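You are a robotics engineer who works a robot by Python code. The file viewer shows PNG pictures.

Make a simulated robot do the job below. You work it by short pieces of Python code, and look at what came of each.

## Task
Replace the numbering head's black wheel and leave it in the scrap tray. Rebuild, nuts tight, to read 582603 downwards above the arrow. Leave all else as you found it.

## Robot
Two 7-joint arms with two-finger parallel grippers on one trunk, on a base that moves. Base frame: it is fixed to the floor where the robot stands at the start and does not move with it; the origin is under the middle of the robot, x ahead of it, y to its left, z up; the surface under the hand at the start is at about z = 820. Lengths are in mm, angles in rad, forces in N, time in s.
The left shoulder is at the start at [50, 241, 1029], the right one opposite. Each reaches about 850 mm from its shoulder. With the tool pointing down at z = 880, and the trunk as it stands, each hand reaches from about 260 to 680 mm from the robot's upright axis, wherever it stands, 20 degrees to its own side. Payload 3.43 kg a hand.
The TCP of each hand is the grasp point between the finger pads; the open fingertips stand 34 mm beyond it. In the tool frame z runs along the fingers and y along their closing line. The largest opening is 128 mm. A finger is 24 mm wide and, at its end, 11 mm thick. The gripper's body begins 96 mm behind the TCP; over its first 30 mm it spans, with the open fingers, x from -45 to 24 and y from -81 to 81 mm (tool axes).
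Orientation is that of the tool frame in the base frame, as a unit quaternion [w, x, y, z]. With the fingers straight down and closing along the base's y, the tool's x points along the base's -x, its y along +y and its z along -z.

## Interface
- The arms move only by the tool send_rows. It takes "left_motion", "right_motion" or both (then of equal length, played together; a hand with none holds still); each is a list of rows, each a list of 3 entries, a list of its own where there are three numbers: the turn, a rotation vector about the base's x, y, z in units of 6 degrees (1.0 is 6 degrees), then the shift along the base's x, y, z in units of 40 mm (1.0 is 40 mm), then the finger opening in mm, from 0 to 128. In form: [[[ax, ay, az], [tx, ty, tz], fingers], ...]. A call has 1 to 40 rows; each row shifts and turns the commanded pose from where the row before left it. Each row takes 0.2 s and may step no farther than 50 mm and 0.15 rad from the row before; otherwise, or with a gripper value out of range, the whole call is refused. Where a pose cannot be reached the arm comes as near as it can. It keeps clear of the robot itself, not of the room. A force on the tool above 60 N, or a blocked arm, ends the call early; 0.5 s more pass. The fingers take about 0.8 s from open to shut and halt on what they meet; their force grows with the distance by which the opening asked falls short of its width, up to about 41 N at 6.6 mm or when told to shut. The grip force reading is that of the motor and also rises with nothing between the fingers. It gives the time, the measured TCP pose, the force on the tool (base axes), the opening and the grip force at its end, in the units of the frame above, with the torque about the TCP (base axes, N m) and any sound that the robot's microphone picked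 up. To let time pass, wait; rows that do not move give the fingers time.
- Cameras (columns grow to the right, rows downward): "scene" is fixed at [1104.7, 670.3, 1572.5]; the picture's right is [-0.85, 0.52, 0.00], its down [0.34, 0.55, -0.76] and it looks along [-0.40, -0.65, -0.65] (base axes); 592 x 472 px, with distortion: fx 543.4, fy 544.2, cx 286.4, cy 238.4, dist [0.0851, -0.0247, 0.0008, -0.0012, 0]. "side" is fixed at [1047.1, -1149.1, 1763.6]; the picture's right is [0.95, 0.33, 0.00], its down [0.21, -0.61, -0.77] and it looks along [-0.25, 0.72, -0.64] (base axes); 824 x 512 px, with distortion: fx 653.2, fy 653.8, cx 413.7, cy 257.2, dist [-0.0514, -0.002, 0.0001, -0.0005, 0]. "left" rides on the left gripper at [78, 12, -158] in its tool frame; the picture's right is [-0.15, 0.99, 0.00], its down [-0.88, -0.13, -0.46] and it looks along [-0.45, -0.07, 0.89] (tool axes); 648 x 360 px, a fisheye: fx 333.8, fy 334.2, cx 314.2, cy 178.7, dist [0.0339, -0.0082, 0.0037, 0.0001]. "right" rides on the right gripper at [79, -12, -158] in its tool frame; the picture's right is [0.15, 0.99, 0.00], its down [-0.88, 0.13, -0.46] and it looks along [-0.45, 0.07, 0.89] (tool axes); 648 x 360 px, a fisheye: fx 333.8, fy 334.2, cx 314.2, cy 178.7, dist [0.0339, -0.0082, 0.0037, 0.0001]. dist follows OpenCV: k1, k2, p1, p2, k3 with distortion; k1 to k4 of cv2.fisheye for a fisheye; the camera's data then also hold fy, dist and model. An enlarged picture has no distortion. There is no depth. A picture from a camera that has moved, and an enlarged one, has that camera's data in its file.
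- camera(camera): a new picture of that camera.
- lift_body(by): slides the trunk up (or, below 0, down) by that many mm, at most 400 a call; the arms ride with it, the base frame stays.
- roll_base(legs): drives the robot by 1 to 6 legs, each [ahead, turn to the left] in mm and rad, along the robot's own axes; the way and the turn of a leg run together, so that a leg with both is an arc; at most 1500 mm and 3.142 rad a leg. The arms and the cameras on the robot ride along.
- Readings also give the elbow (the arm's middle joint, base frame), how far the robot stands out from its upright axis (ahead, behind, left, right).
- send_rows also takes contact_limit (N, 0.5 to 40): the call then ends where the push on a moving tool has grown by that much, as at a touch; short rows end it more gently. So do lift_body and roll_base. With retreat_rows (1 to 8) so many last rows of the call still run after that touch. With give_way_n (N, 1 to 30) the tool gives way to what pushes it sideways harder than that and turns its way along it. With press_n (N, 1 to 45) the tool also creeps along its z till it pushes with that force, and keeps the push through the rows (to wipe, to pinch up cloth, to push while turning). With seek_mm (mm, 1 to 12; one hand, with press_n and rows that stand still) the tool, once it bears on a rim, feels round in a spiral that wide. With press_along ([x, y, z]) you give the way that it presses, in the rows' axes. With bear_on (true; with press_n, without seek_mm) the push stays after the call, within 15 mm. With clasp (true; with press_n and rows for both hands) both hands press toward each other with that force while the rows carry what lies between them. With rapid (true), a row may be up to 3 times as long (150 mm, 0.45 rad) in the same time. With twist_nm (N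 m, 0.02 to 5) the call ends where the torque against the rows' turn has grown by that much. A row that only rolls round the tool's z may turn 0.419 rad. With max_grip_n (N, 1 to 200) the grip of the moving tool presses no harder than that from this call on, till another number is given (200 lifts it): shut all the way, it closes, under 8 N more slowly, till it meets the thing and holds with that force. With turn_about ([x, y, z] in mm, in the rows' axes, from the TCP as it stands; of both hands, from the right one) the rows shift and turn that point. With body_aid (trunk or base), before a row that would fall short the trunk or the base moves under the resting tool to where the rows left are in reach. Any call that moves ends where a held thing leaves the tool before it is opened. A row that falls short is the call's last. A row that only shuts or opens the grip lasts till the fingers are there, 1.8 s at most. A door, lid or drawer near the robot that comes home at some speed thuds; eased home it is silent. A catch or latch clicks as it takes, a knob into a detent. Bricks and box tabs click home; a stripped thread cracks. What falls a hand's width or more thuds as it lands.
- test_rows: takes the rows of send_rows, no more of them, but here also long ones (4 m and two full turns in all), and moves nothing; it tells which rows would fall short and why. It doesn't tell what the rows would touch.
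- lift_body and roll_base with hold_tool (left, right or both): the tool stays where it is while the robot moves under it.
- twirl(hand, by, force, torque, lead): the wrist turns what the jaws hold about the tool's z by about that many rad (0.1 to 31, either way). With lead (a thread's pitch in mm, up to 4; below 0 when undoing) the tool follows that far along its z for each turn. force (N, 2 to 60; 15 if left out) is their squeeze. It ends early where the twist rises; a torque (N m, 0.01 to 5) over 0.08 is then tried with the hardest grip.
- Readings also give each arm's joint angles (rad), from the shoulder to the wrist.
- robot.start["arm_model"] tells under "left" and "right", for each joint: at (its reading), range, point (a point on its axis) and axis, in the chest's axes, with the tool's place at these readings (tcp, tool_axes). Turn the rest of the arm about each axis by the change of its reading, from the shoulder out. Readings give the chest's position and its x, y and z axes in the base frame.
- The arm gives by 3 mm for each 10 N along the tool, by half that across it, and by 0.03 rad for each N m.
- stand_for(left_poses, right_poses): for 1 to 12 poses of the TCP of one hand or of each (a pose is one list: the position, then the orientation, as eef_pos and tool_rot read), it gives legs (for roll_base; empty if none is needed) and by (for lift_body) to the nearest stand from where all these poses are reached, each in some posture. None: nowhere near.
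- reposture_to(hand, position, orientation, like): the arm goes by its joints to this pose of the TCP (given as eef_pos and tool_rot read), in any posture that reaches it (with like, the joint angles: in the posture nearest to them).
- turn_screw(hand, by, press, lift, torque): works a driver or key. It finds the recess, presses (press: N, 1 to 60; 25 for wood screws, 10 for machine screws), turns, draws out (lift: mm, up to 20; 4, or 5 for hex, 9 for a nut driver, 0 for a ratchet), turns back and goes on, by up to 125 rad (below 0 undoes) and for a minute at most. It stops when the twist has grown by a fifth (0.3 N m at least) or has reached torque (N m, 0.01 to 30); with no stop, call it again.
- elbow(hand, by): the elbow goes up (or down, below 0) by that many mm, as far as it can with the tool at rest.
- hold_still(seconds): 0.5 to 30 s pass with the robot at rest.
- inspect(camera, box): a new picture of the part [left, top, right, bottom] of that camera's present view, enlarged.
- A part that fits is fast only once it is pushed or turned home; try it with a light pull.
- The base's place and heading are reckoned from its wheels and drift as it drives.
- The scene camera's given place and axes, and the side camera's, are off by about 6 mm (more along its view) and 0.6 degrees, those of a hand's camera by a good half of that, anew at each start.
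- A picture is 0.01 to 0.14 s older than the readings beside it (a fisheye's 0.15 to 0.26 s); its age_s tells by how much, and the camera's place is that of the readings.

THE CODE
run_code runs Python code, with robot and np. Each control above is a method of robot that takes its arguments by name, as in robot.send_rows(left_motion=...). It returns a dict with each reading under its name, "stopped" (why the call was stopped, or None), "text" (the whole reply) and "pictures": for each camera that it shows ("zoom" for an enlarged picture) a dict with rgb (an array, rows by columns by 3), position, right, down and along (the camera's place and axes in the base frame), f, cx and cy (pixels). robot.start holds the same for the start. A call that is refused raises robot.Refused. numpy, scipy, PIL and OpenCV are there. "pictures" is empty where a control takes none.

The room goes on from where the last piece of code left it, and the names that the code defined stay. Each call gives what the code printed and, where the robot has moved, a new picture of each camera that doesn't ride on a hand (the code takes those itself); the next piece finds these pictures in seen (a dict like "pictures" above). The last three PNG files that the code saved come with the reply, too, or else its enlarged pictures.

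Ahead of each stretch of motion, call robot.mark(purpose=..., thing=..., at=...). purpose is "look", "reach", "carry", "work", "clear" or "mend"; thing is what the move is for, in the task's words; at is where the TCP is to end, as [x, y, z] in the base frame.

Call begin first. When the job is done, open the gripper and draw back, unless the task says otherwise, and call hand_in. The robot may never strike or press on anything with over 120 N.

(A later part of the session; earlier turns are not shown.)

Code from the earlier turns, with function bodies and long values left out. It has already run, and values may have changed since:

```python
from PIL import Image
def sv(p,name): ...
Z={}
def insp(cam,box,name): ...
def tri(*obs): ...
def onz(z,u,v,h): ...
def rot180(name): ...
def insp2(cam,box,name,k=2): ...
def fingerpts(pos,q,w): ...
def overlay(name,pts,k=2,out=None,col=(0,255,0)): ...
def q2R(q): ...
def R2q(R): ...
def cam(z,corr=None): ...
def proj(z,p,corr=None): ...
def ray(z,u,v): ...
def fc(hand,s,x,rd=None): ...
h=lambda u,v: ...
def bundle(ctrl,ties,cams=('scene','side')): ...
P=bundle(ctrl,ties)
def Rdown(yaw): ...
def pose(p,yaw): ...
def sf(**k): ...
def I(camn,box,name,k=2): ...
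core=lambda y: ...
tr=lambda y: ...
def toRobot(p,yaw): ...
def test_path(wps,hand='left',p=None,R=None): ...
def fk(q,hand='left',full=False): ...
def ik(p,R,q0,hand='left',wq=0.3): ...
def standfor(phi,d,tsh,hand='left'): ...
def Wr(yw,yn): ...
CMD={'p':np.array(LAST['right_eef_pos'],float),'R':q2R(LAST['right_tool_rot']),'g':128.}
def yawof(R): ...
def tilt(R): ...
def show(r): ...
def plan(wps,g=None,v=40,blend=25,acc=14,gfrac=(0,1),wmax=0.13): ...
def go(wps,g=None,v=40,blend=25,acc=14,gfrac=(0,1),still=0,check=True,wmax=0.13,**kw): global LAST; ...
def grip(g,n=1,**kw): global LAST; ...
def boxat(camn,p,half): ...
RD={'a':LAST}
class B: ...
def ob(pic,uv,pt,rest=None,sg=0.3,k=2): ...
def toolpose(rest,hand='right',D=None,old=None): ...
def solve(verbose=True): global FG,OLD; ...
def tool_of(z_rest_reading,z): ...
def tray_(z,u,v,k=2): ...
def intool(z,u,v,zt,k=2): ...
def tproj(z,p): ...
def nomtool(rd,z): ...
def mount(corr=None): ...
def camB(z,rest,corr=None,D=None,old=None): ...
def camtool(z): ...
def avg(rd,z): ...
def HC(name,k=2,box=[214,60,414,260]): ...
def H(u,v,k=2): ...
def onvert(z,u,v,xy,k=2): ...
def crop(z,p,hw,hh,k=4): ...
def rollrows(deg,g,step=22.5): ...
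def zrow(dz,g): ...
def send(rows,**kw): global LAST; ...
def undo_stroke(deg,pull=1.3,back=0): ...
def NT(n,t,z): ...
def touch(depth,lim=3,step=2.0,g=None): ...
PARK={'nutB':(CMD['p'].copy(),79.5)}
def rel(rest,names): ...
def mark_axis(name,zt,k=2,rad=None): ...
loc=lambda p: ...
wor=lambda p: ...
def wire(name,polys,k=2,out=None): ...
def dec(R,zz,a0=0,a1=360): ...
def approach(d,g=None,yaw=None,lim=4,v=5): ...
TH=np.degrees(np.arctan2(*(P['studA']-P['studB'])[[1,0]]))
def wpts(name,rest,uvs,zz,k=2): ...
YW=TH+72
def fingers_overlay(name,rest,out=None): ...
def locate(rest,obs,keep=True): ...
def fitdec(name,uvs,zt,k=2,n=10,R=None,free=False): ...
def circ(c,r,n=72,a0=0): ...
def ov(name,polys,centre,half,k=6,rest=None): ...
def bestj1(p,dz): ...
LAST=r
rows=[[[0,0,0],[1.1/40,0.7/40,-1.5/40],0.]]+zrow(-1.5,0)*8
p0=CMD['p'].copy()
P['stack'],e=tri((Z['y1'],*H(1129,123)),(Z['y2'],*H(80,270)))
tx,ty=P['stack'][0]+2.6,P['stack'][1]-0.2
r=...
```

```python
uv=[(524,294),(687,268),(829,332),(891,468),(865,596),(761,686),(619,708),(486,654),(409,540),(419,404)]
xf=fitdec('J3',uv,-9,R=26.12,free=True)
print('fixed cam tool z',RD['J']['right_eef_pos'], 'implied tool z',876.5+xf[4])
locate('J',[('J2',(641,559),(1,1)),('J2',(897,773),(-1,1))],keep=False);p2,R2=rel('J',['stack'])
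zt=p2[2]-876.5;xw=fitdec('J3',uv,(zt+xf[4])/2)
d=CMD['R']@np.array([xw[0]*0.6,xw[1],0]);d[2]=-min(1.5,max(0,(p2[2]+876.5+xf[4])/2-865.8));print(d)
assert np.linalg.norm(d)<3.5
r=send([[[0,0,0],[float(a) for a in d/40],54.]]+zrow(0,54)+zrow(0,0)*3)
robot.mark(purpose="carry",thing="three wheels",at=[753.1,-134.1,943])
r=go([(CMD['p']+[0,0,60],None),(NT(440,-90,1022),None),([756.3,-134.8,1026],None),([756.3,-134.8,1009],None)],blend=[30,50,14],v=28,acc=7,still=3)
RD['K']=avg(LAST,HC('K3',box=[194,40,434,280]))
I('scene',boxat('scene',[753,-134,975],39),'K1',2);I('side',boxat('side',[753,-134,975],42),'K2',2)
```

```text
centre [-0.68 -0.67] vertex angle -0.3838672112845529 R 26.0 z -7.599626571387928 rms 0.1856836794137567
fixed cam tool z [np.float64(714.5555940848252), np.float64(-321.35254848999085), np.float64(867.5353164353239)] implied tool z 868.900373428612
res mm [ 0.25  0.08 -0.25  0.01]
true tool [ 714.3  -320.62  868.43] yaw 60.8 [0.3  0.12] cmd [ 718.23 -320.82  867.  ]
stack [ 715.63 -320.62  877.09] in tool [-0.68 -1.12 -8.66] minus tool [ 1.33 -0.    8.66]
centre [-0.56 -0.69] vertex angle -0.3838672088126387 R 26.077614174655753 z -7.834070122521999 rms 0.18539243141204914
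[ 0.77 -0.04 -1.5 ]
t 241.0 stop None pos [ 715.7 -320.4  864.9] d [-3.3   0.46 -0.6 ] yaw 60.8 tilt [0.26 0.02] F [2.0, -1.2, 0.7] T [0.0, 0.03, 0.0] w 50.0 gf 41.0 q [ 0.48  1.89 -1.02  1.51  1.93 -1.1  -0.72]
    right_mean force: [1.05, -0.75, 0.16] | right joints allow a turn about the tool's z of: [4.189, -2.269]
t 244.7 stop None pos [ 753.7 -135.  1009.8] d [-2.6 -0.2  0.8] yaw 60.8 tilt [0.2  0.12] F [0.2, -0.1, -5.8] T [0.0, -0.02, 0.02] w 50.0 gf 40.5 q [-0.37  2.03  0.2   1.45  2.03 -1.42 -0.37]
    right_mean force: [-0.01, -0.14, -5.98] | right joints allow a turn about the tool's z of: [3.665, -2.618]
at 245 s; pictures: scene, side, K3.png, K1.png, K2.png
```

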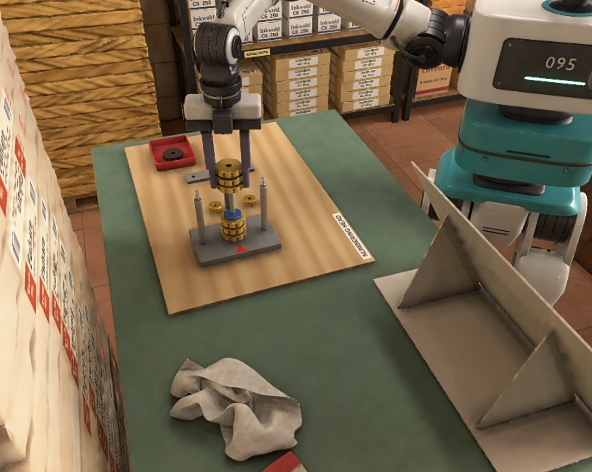

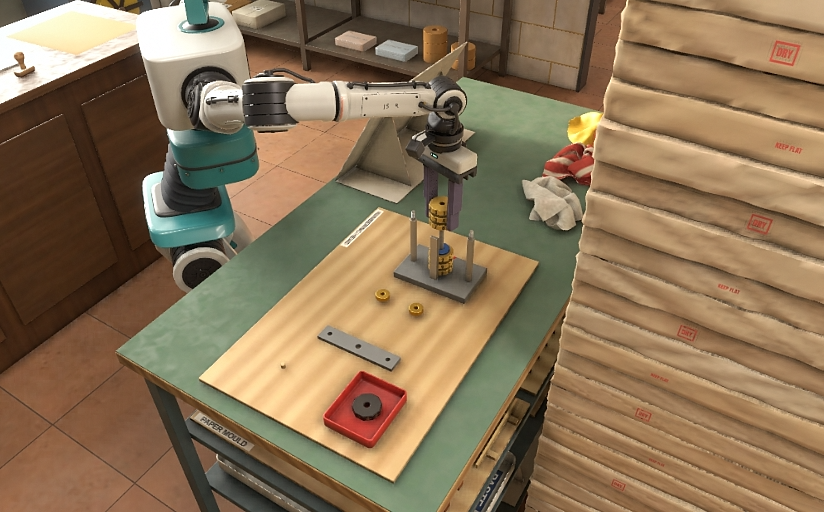

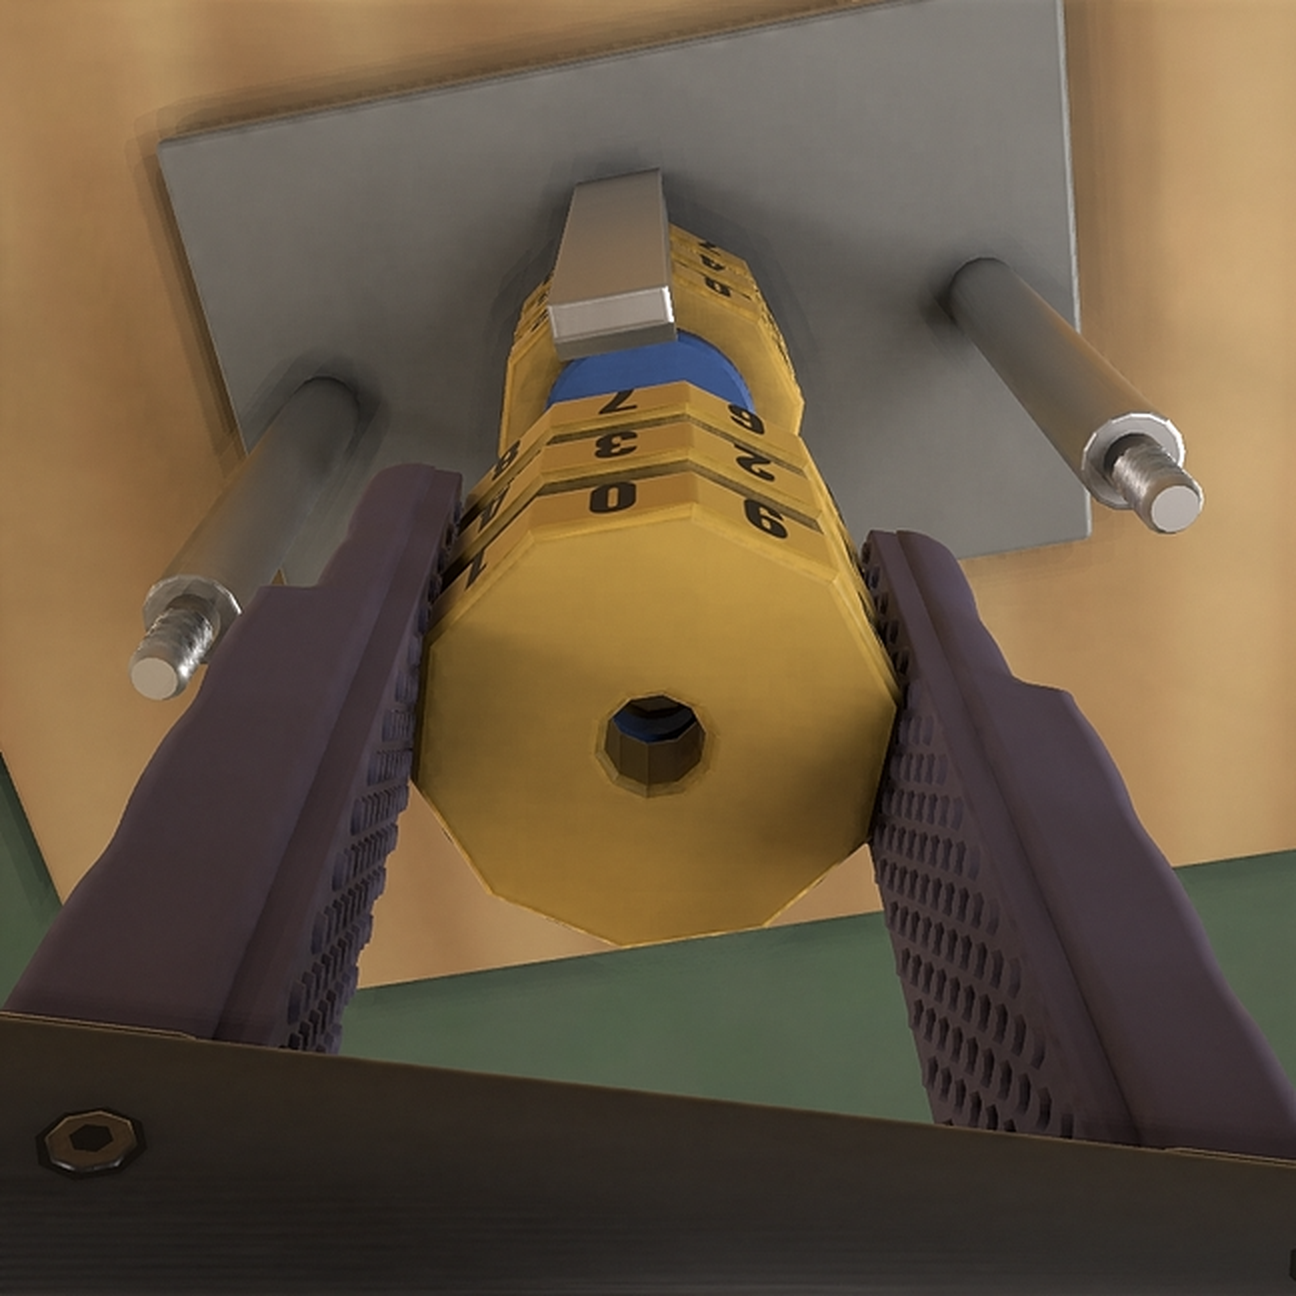

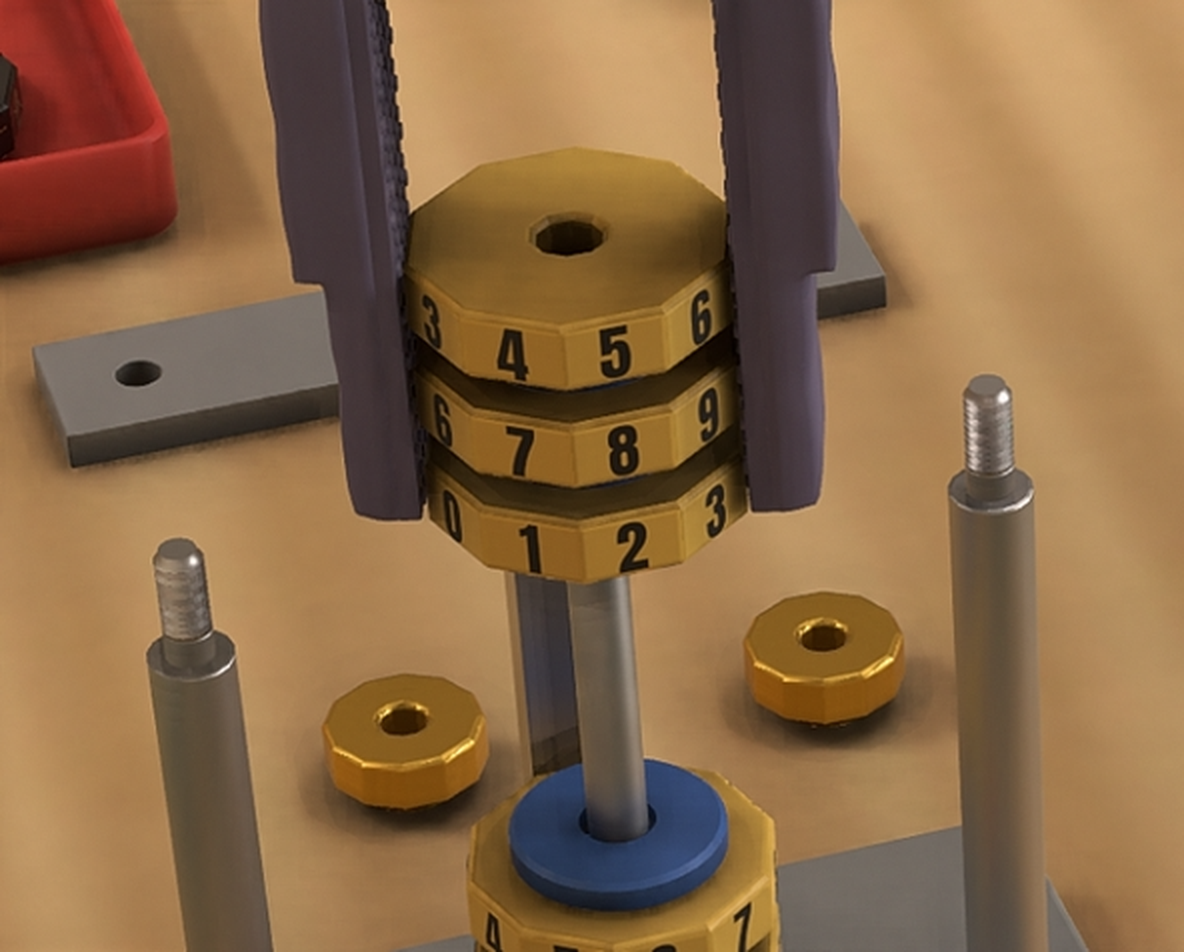

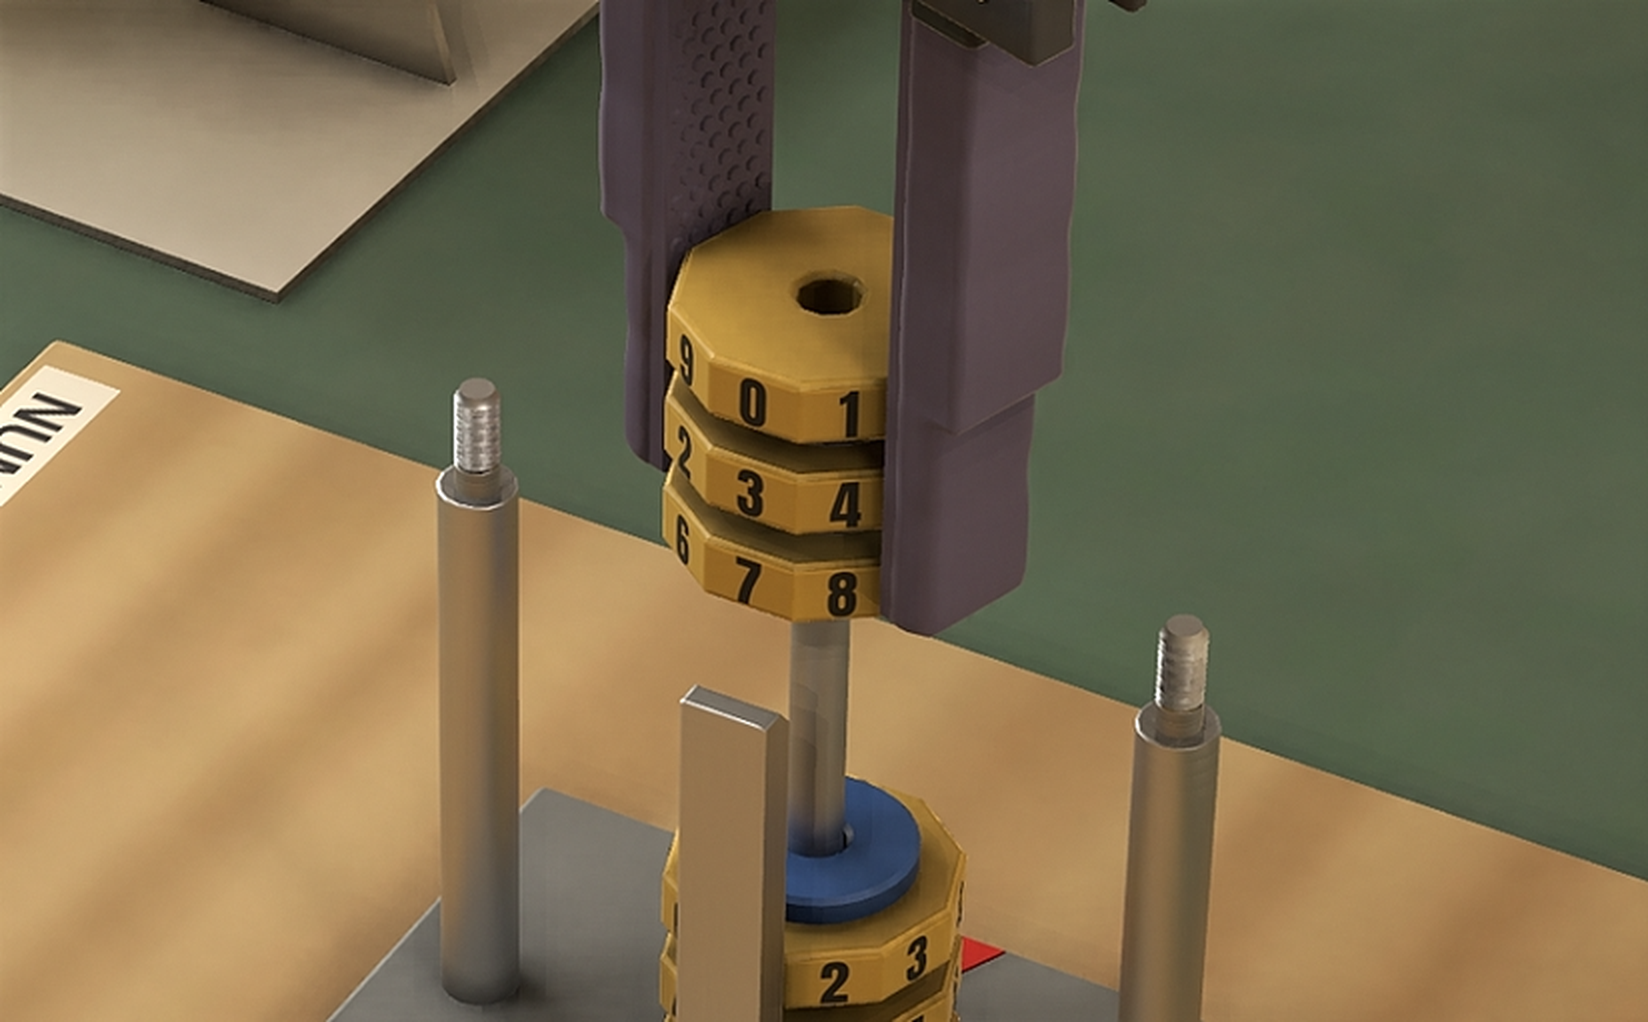

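```python
locate('K',[('K3',(152,677),'studA'),('K3',(1176,508),'studB'),('K3',(548,307),'k+'),('K3',(669,286),'k-'),('K3',(577,184),'kb+'),('K3',(660,169),'kb-'),('K3',(1092,536),'b-+'),('K1',(422,519),(-1,-1)),('K1',(752,511),(1,-1)),('K2',(881,614),(-1,1))])
p2,R2=rel('K',['pin'])
uv=[(528,533),(693,504),(836,569),(899,706),(870,838),(766,927),(622,946),(492,894),(413,779),(424,641)]
x=fitdec('K3',uv,-11.5,R=26.12,free=True)
x=fitdec('K3',uv,-11.5,R=None,free=False)
c=p2+R2@np.array([x[0],x[1],x[4]]);print(c)
print(tri((Z['K1'],*H(568,235,2)),(Z['K2'],*H(829,292,2))))
```

```text
res mm [ 0.22  0.04 -0.23 -0.06 -0.09 -0.24  0.06 -0.13  0.2   0.03  0.15  0.2
 -0.4  -0.03 -0.15 -0.01  0.09  0.14 -0.03  0.2 ]
true tool [ 752.8  -134.63 1008.65] yaw 60.7 [ 0.25 -0.03] cmd [ 756.3 -134.8 1009. ]
pin [ 753.12 -134.15  965.65] in tool [-0.4  -0.12 43.01] minus tool [  0.32   0.48 -43.  ]
centre [-0.96 -0.07] vertex angle -0.2832329984205444 R 26.0 z -8.728307789761926 rms 0.19210290517800377
centre [ 0.41 -0.28] vertex angle -0.28323299331202634 R 25.646711225191837 z -11.5 rms 0.18863238805705018
[ 752.85 -135.17 1020.15]
(array([ 753.1 , -134.28, 1019.28]), [0.17, 0.17])
at 245 s; pictures: none, as the robot has not moved
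```

View K3.png

```text
The path K3.png is not an absolute path, it should start with `/`. Maybe you meant /K3.png?
```

```python
import os;print(os.getcwd())
for n in ('K1','K2','K3'):
    Image.open(n+'.png').save(n+'b.png')
```

```text
/workdir/runs/start0
at 245 s; pictures: K1b.png, K2b.png, K3b.png
```

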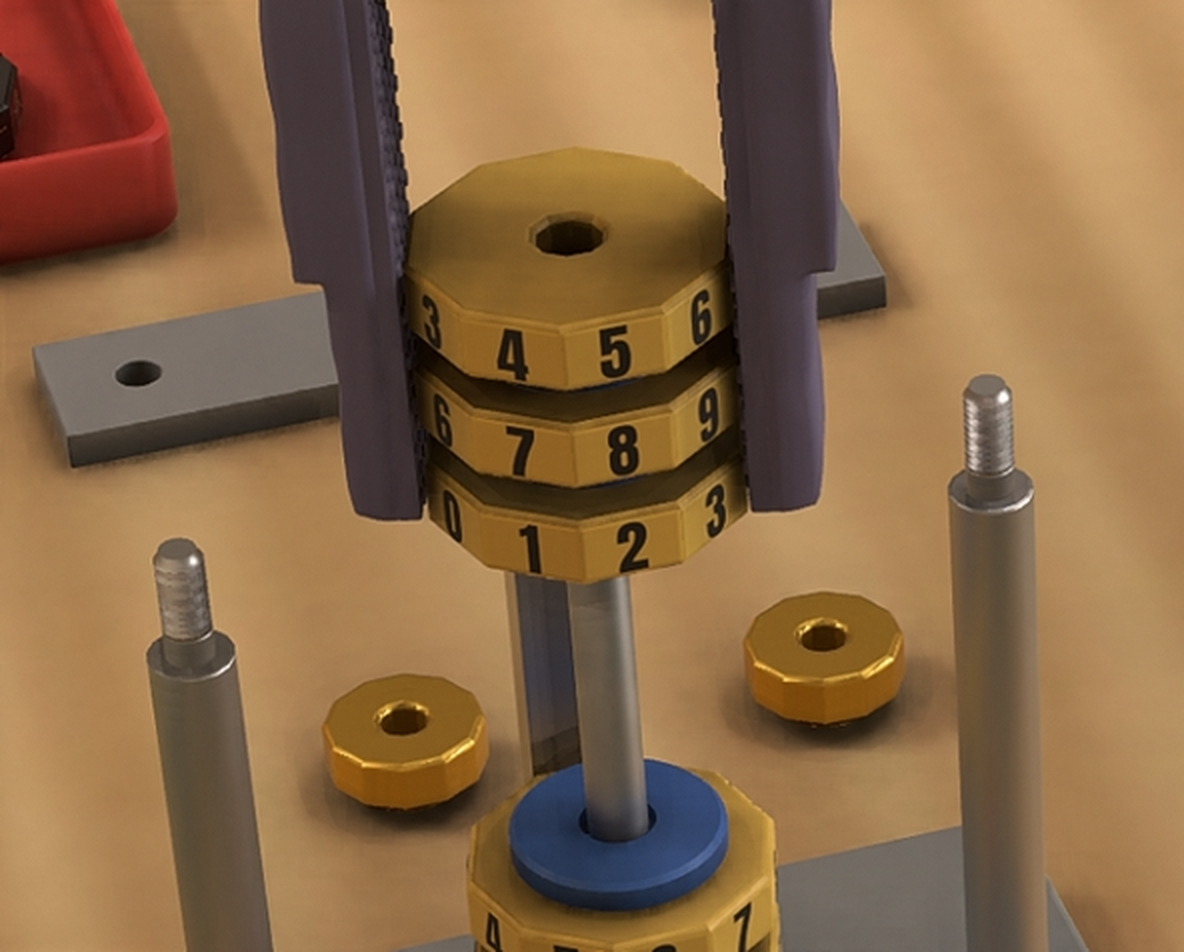

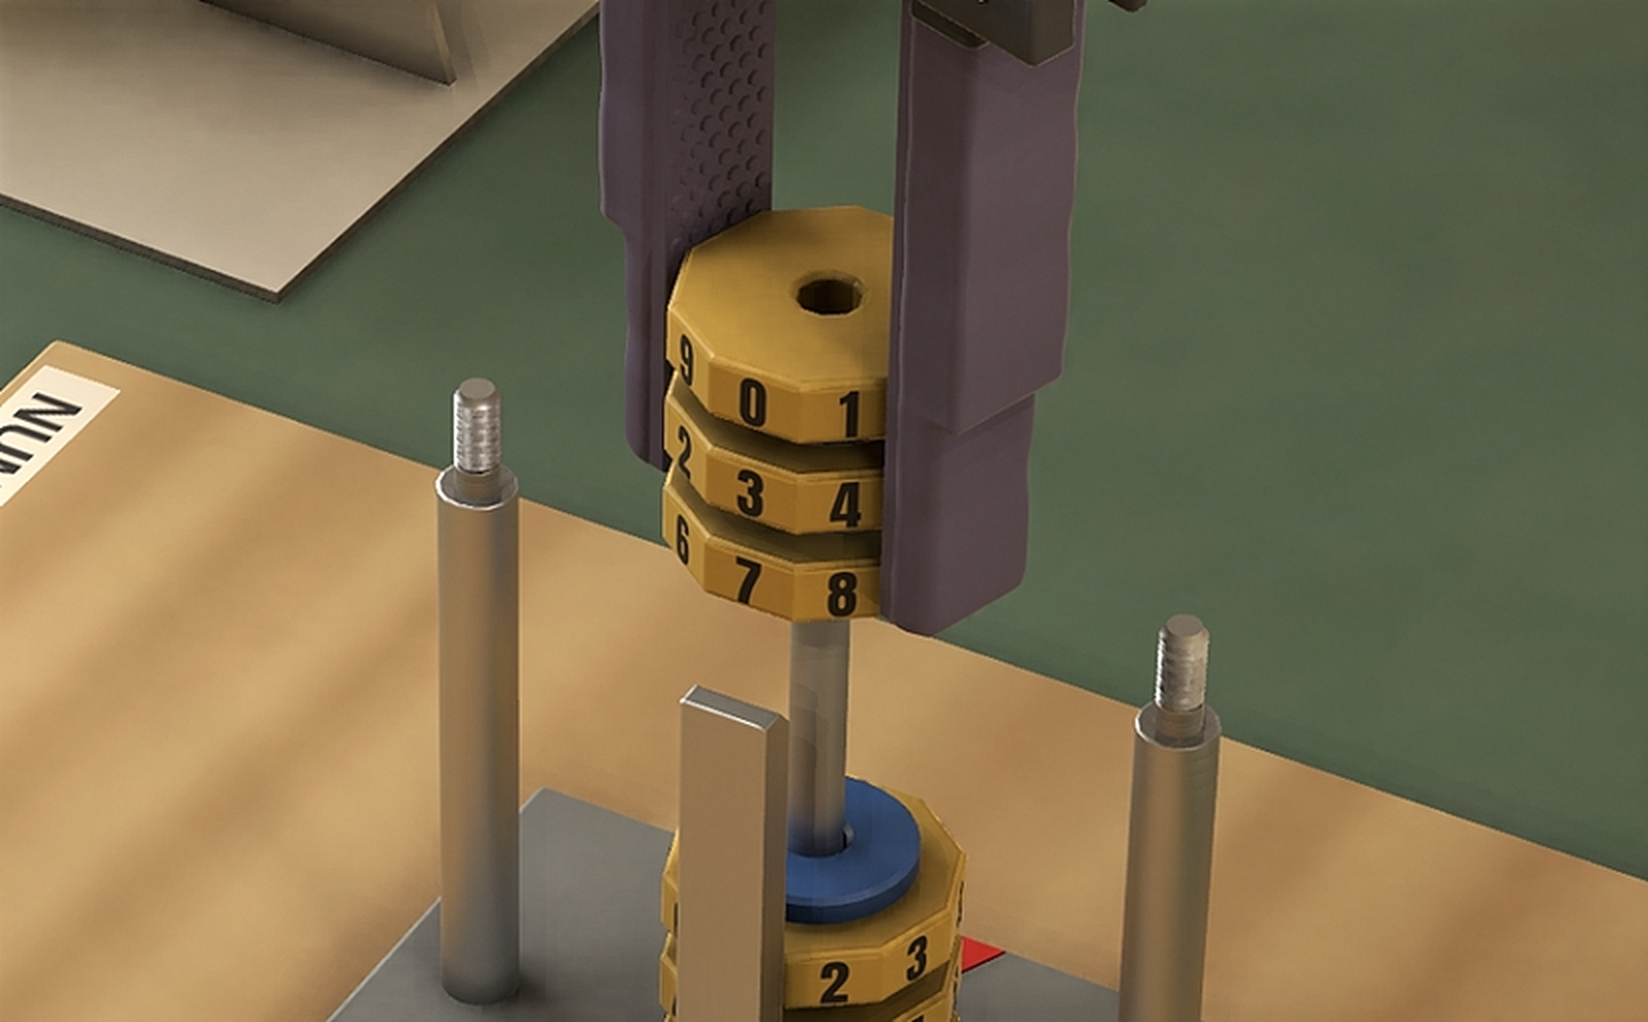

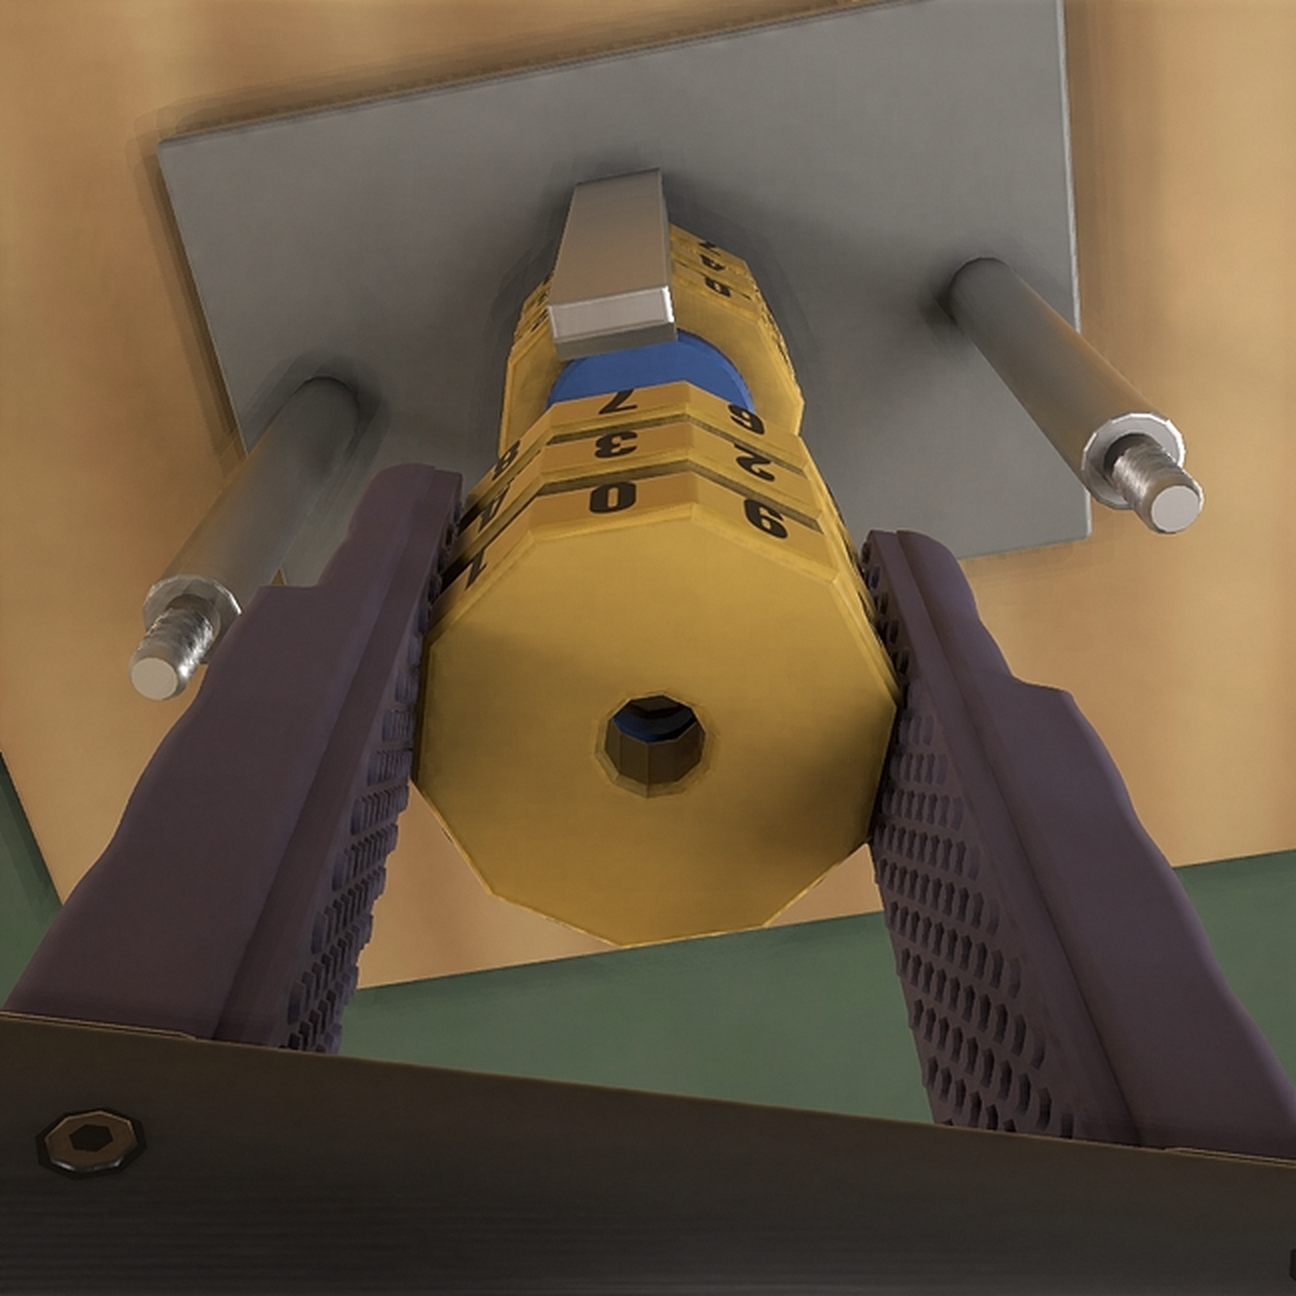

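```python
robot.mark(purpose='carry',thing='three upper wheels (5, 8, 2) with their washers',at=[753.1,-134.2,942.5])
rows=[[[0,0,0],[0.1/40,0.2/40,-2/40],0.]]+zrow(-3,0)*2+zrow(-2,0)*3+zrow(-3,0)+zrow(-4,0)*11+zrow(-3,0)+zrow(-2,0)*3
print(len(rows),sum(r[1][2] for r in rows)*40)
r=send(rows,contact_limit=7)
if r['stopped']: CMD['p']=np.array([756.4,-134.6,r['right_eef_pos'][2]-0.5])
I('scene',boxat('scene',[753,-134,925],40),'L1');I('side',boxat('side',[753,-134,925],36),'L2')
```

```text
22 -70.0
t 249.9 stop stopped in row 22 (right hand): the force on the tool changed by as much as was asked; the commanded pose now lies on the row's line, as far along as the tool got pos [ 752.2 -135.2  943.4] d [ -4.1  -0.4 -65.6] yaw 60.8 tilt [0.26 0.02] F [0.2, -0.4, -4.2] T [-0.03, 0.03, 0.01] w 50.0 gf 40.9 q [-0.5   1.98  0.19  1.49  1.98 -1.28 -0.34]
    right joints allow a turn about the tool's z of: [3.84, -2.618] | stopped in row 22 (right hand): the force on the tool changed by as much as was asked; the commanded pose now lies on the row's line, as far along as the tool got
at 250 s; pictures: scene, side, L1.png, L2.png
```

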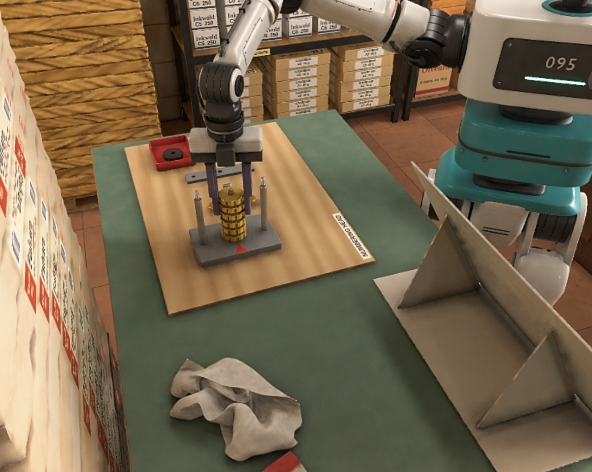

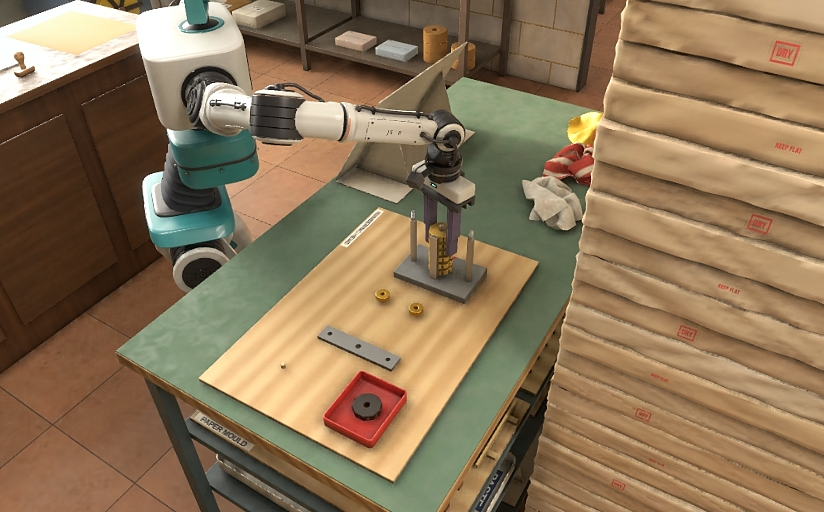

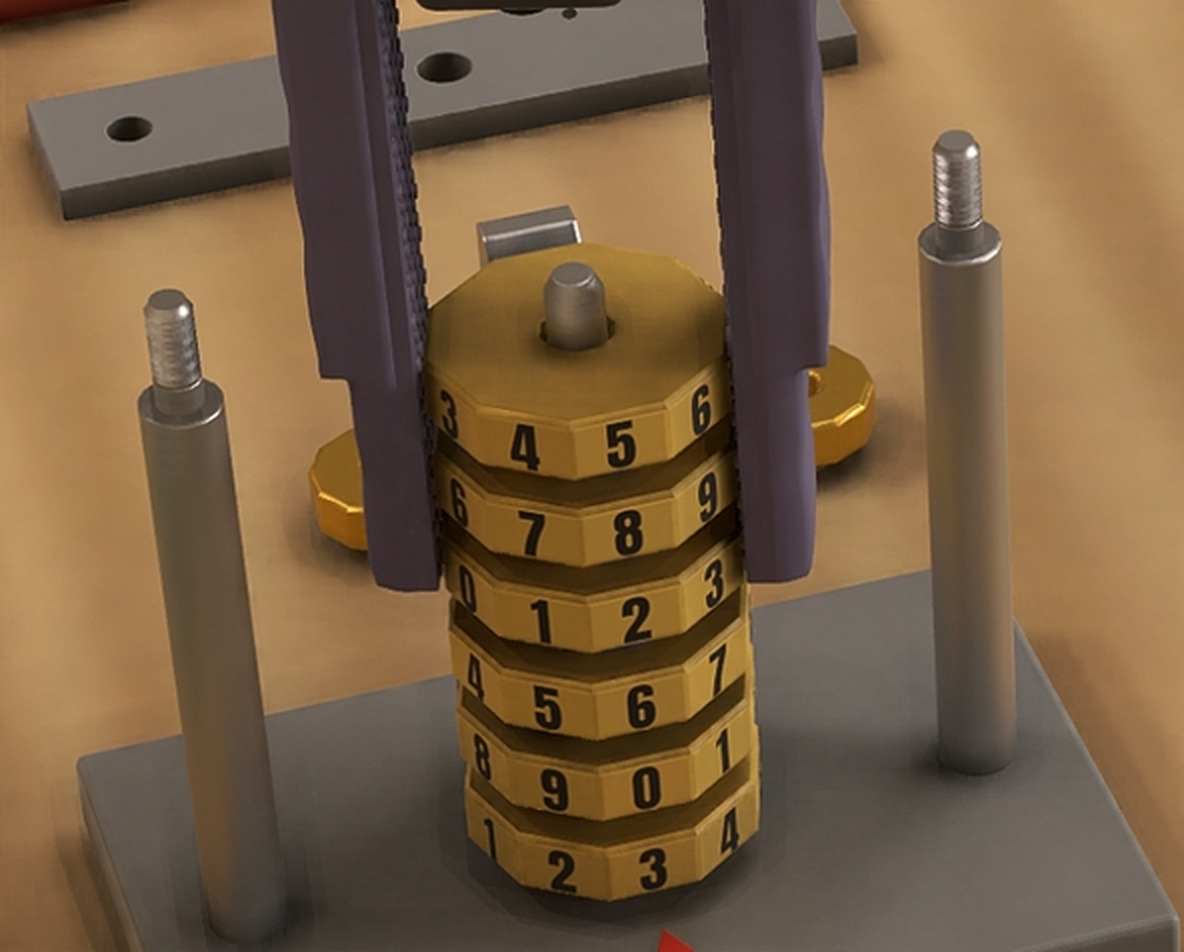

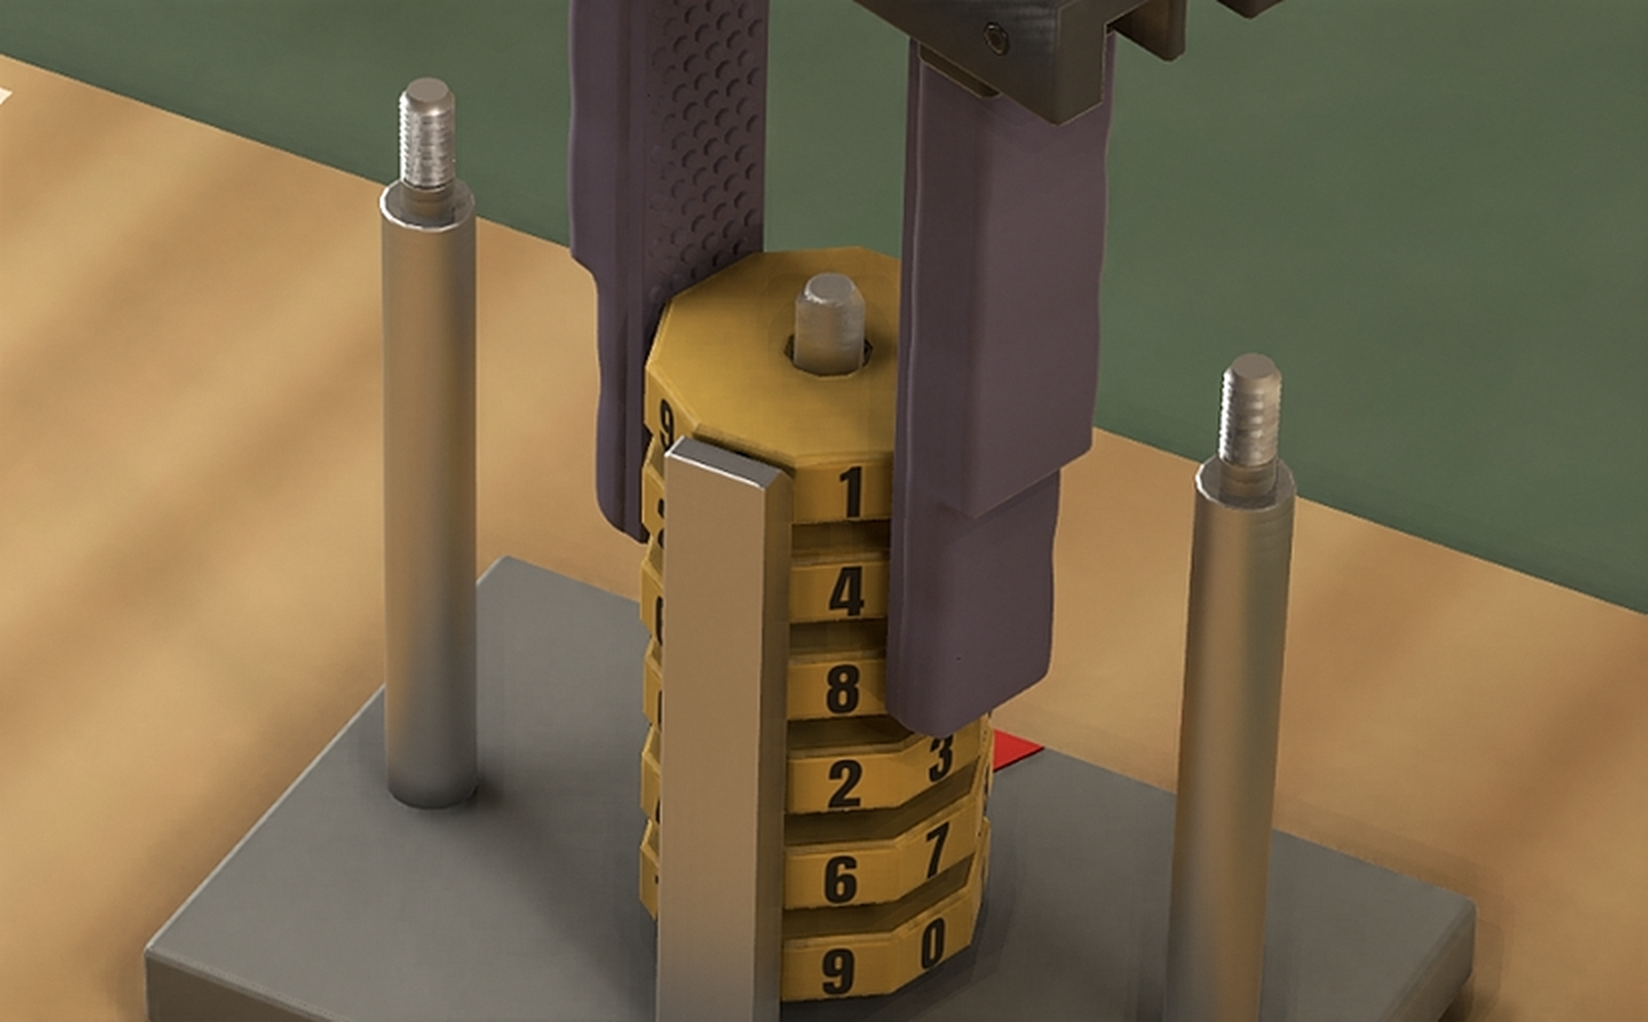

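```python
robot.mark(purpose='clear',thing='wheels on the pin',at=[753.1,-134.2,1030])
r=send(zrow(-0.6,0)+zrow(0,61)+zrow(0,61))
robot.mark(purpose='reach',thing='bridge',at=[666.4,-384.8,863])
pb=PARK['bridge'][0]
r=go([((756.4,-134.8,1040),YW),((715,-270,1030),20),((pb[0],pb[1],950),TH),((pb[0],pb[1],897),TH)],g=46,gfrac=(0.45,0.85),still=3,blend=30)
RD['M']=avg(LAST,HC('M3',box=[164,40,464,280]))
I('scene',boxat('scene',[753,-134,925],40),'M1');I('side',boxat('side',[667,-385,850],50),'M2')
```

```text
t 250.7 stop None pos [ 753.1 -135.8  943.4] d [-3.3 -1.2  1.1] yaw 60.8 tilt [ 0.31 -0.08] F [0.1, 0.8, 0.1] T [0.0, -0.02, 0.05] w 61.1 gf 0.0 q [-0.49  1.98  0.19  1.49  1.97 -1.28 -0.35]
    right_mean force: [0.36, 0.15, -0.38] | right joints allow a turn about the tool's z of: [3.84, -2.618]
t 254.6 stop None pos [ 662.8 -385.4  897.2] d [-5.03 -0.32  0.2 ] yaw -11.0 tilt [ 0.22 -0.14] F [-0.2, 0.1, 0.5] T [0.03, 0.0, 0.0] w 46.0 gf 0.1 q [ 0.69  2.11 -1.29  1.62  2.01 -1.07  0.36]
    right_mean force: [0.06, -0.03, -0.08] | right joints allow a turn about the tool's z of: [3.142, -3.316]
at 255 s; pictures: scene, side, M3.png, M1.png, M2.png
```

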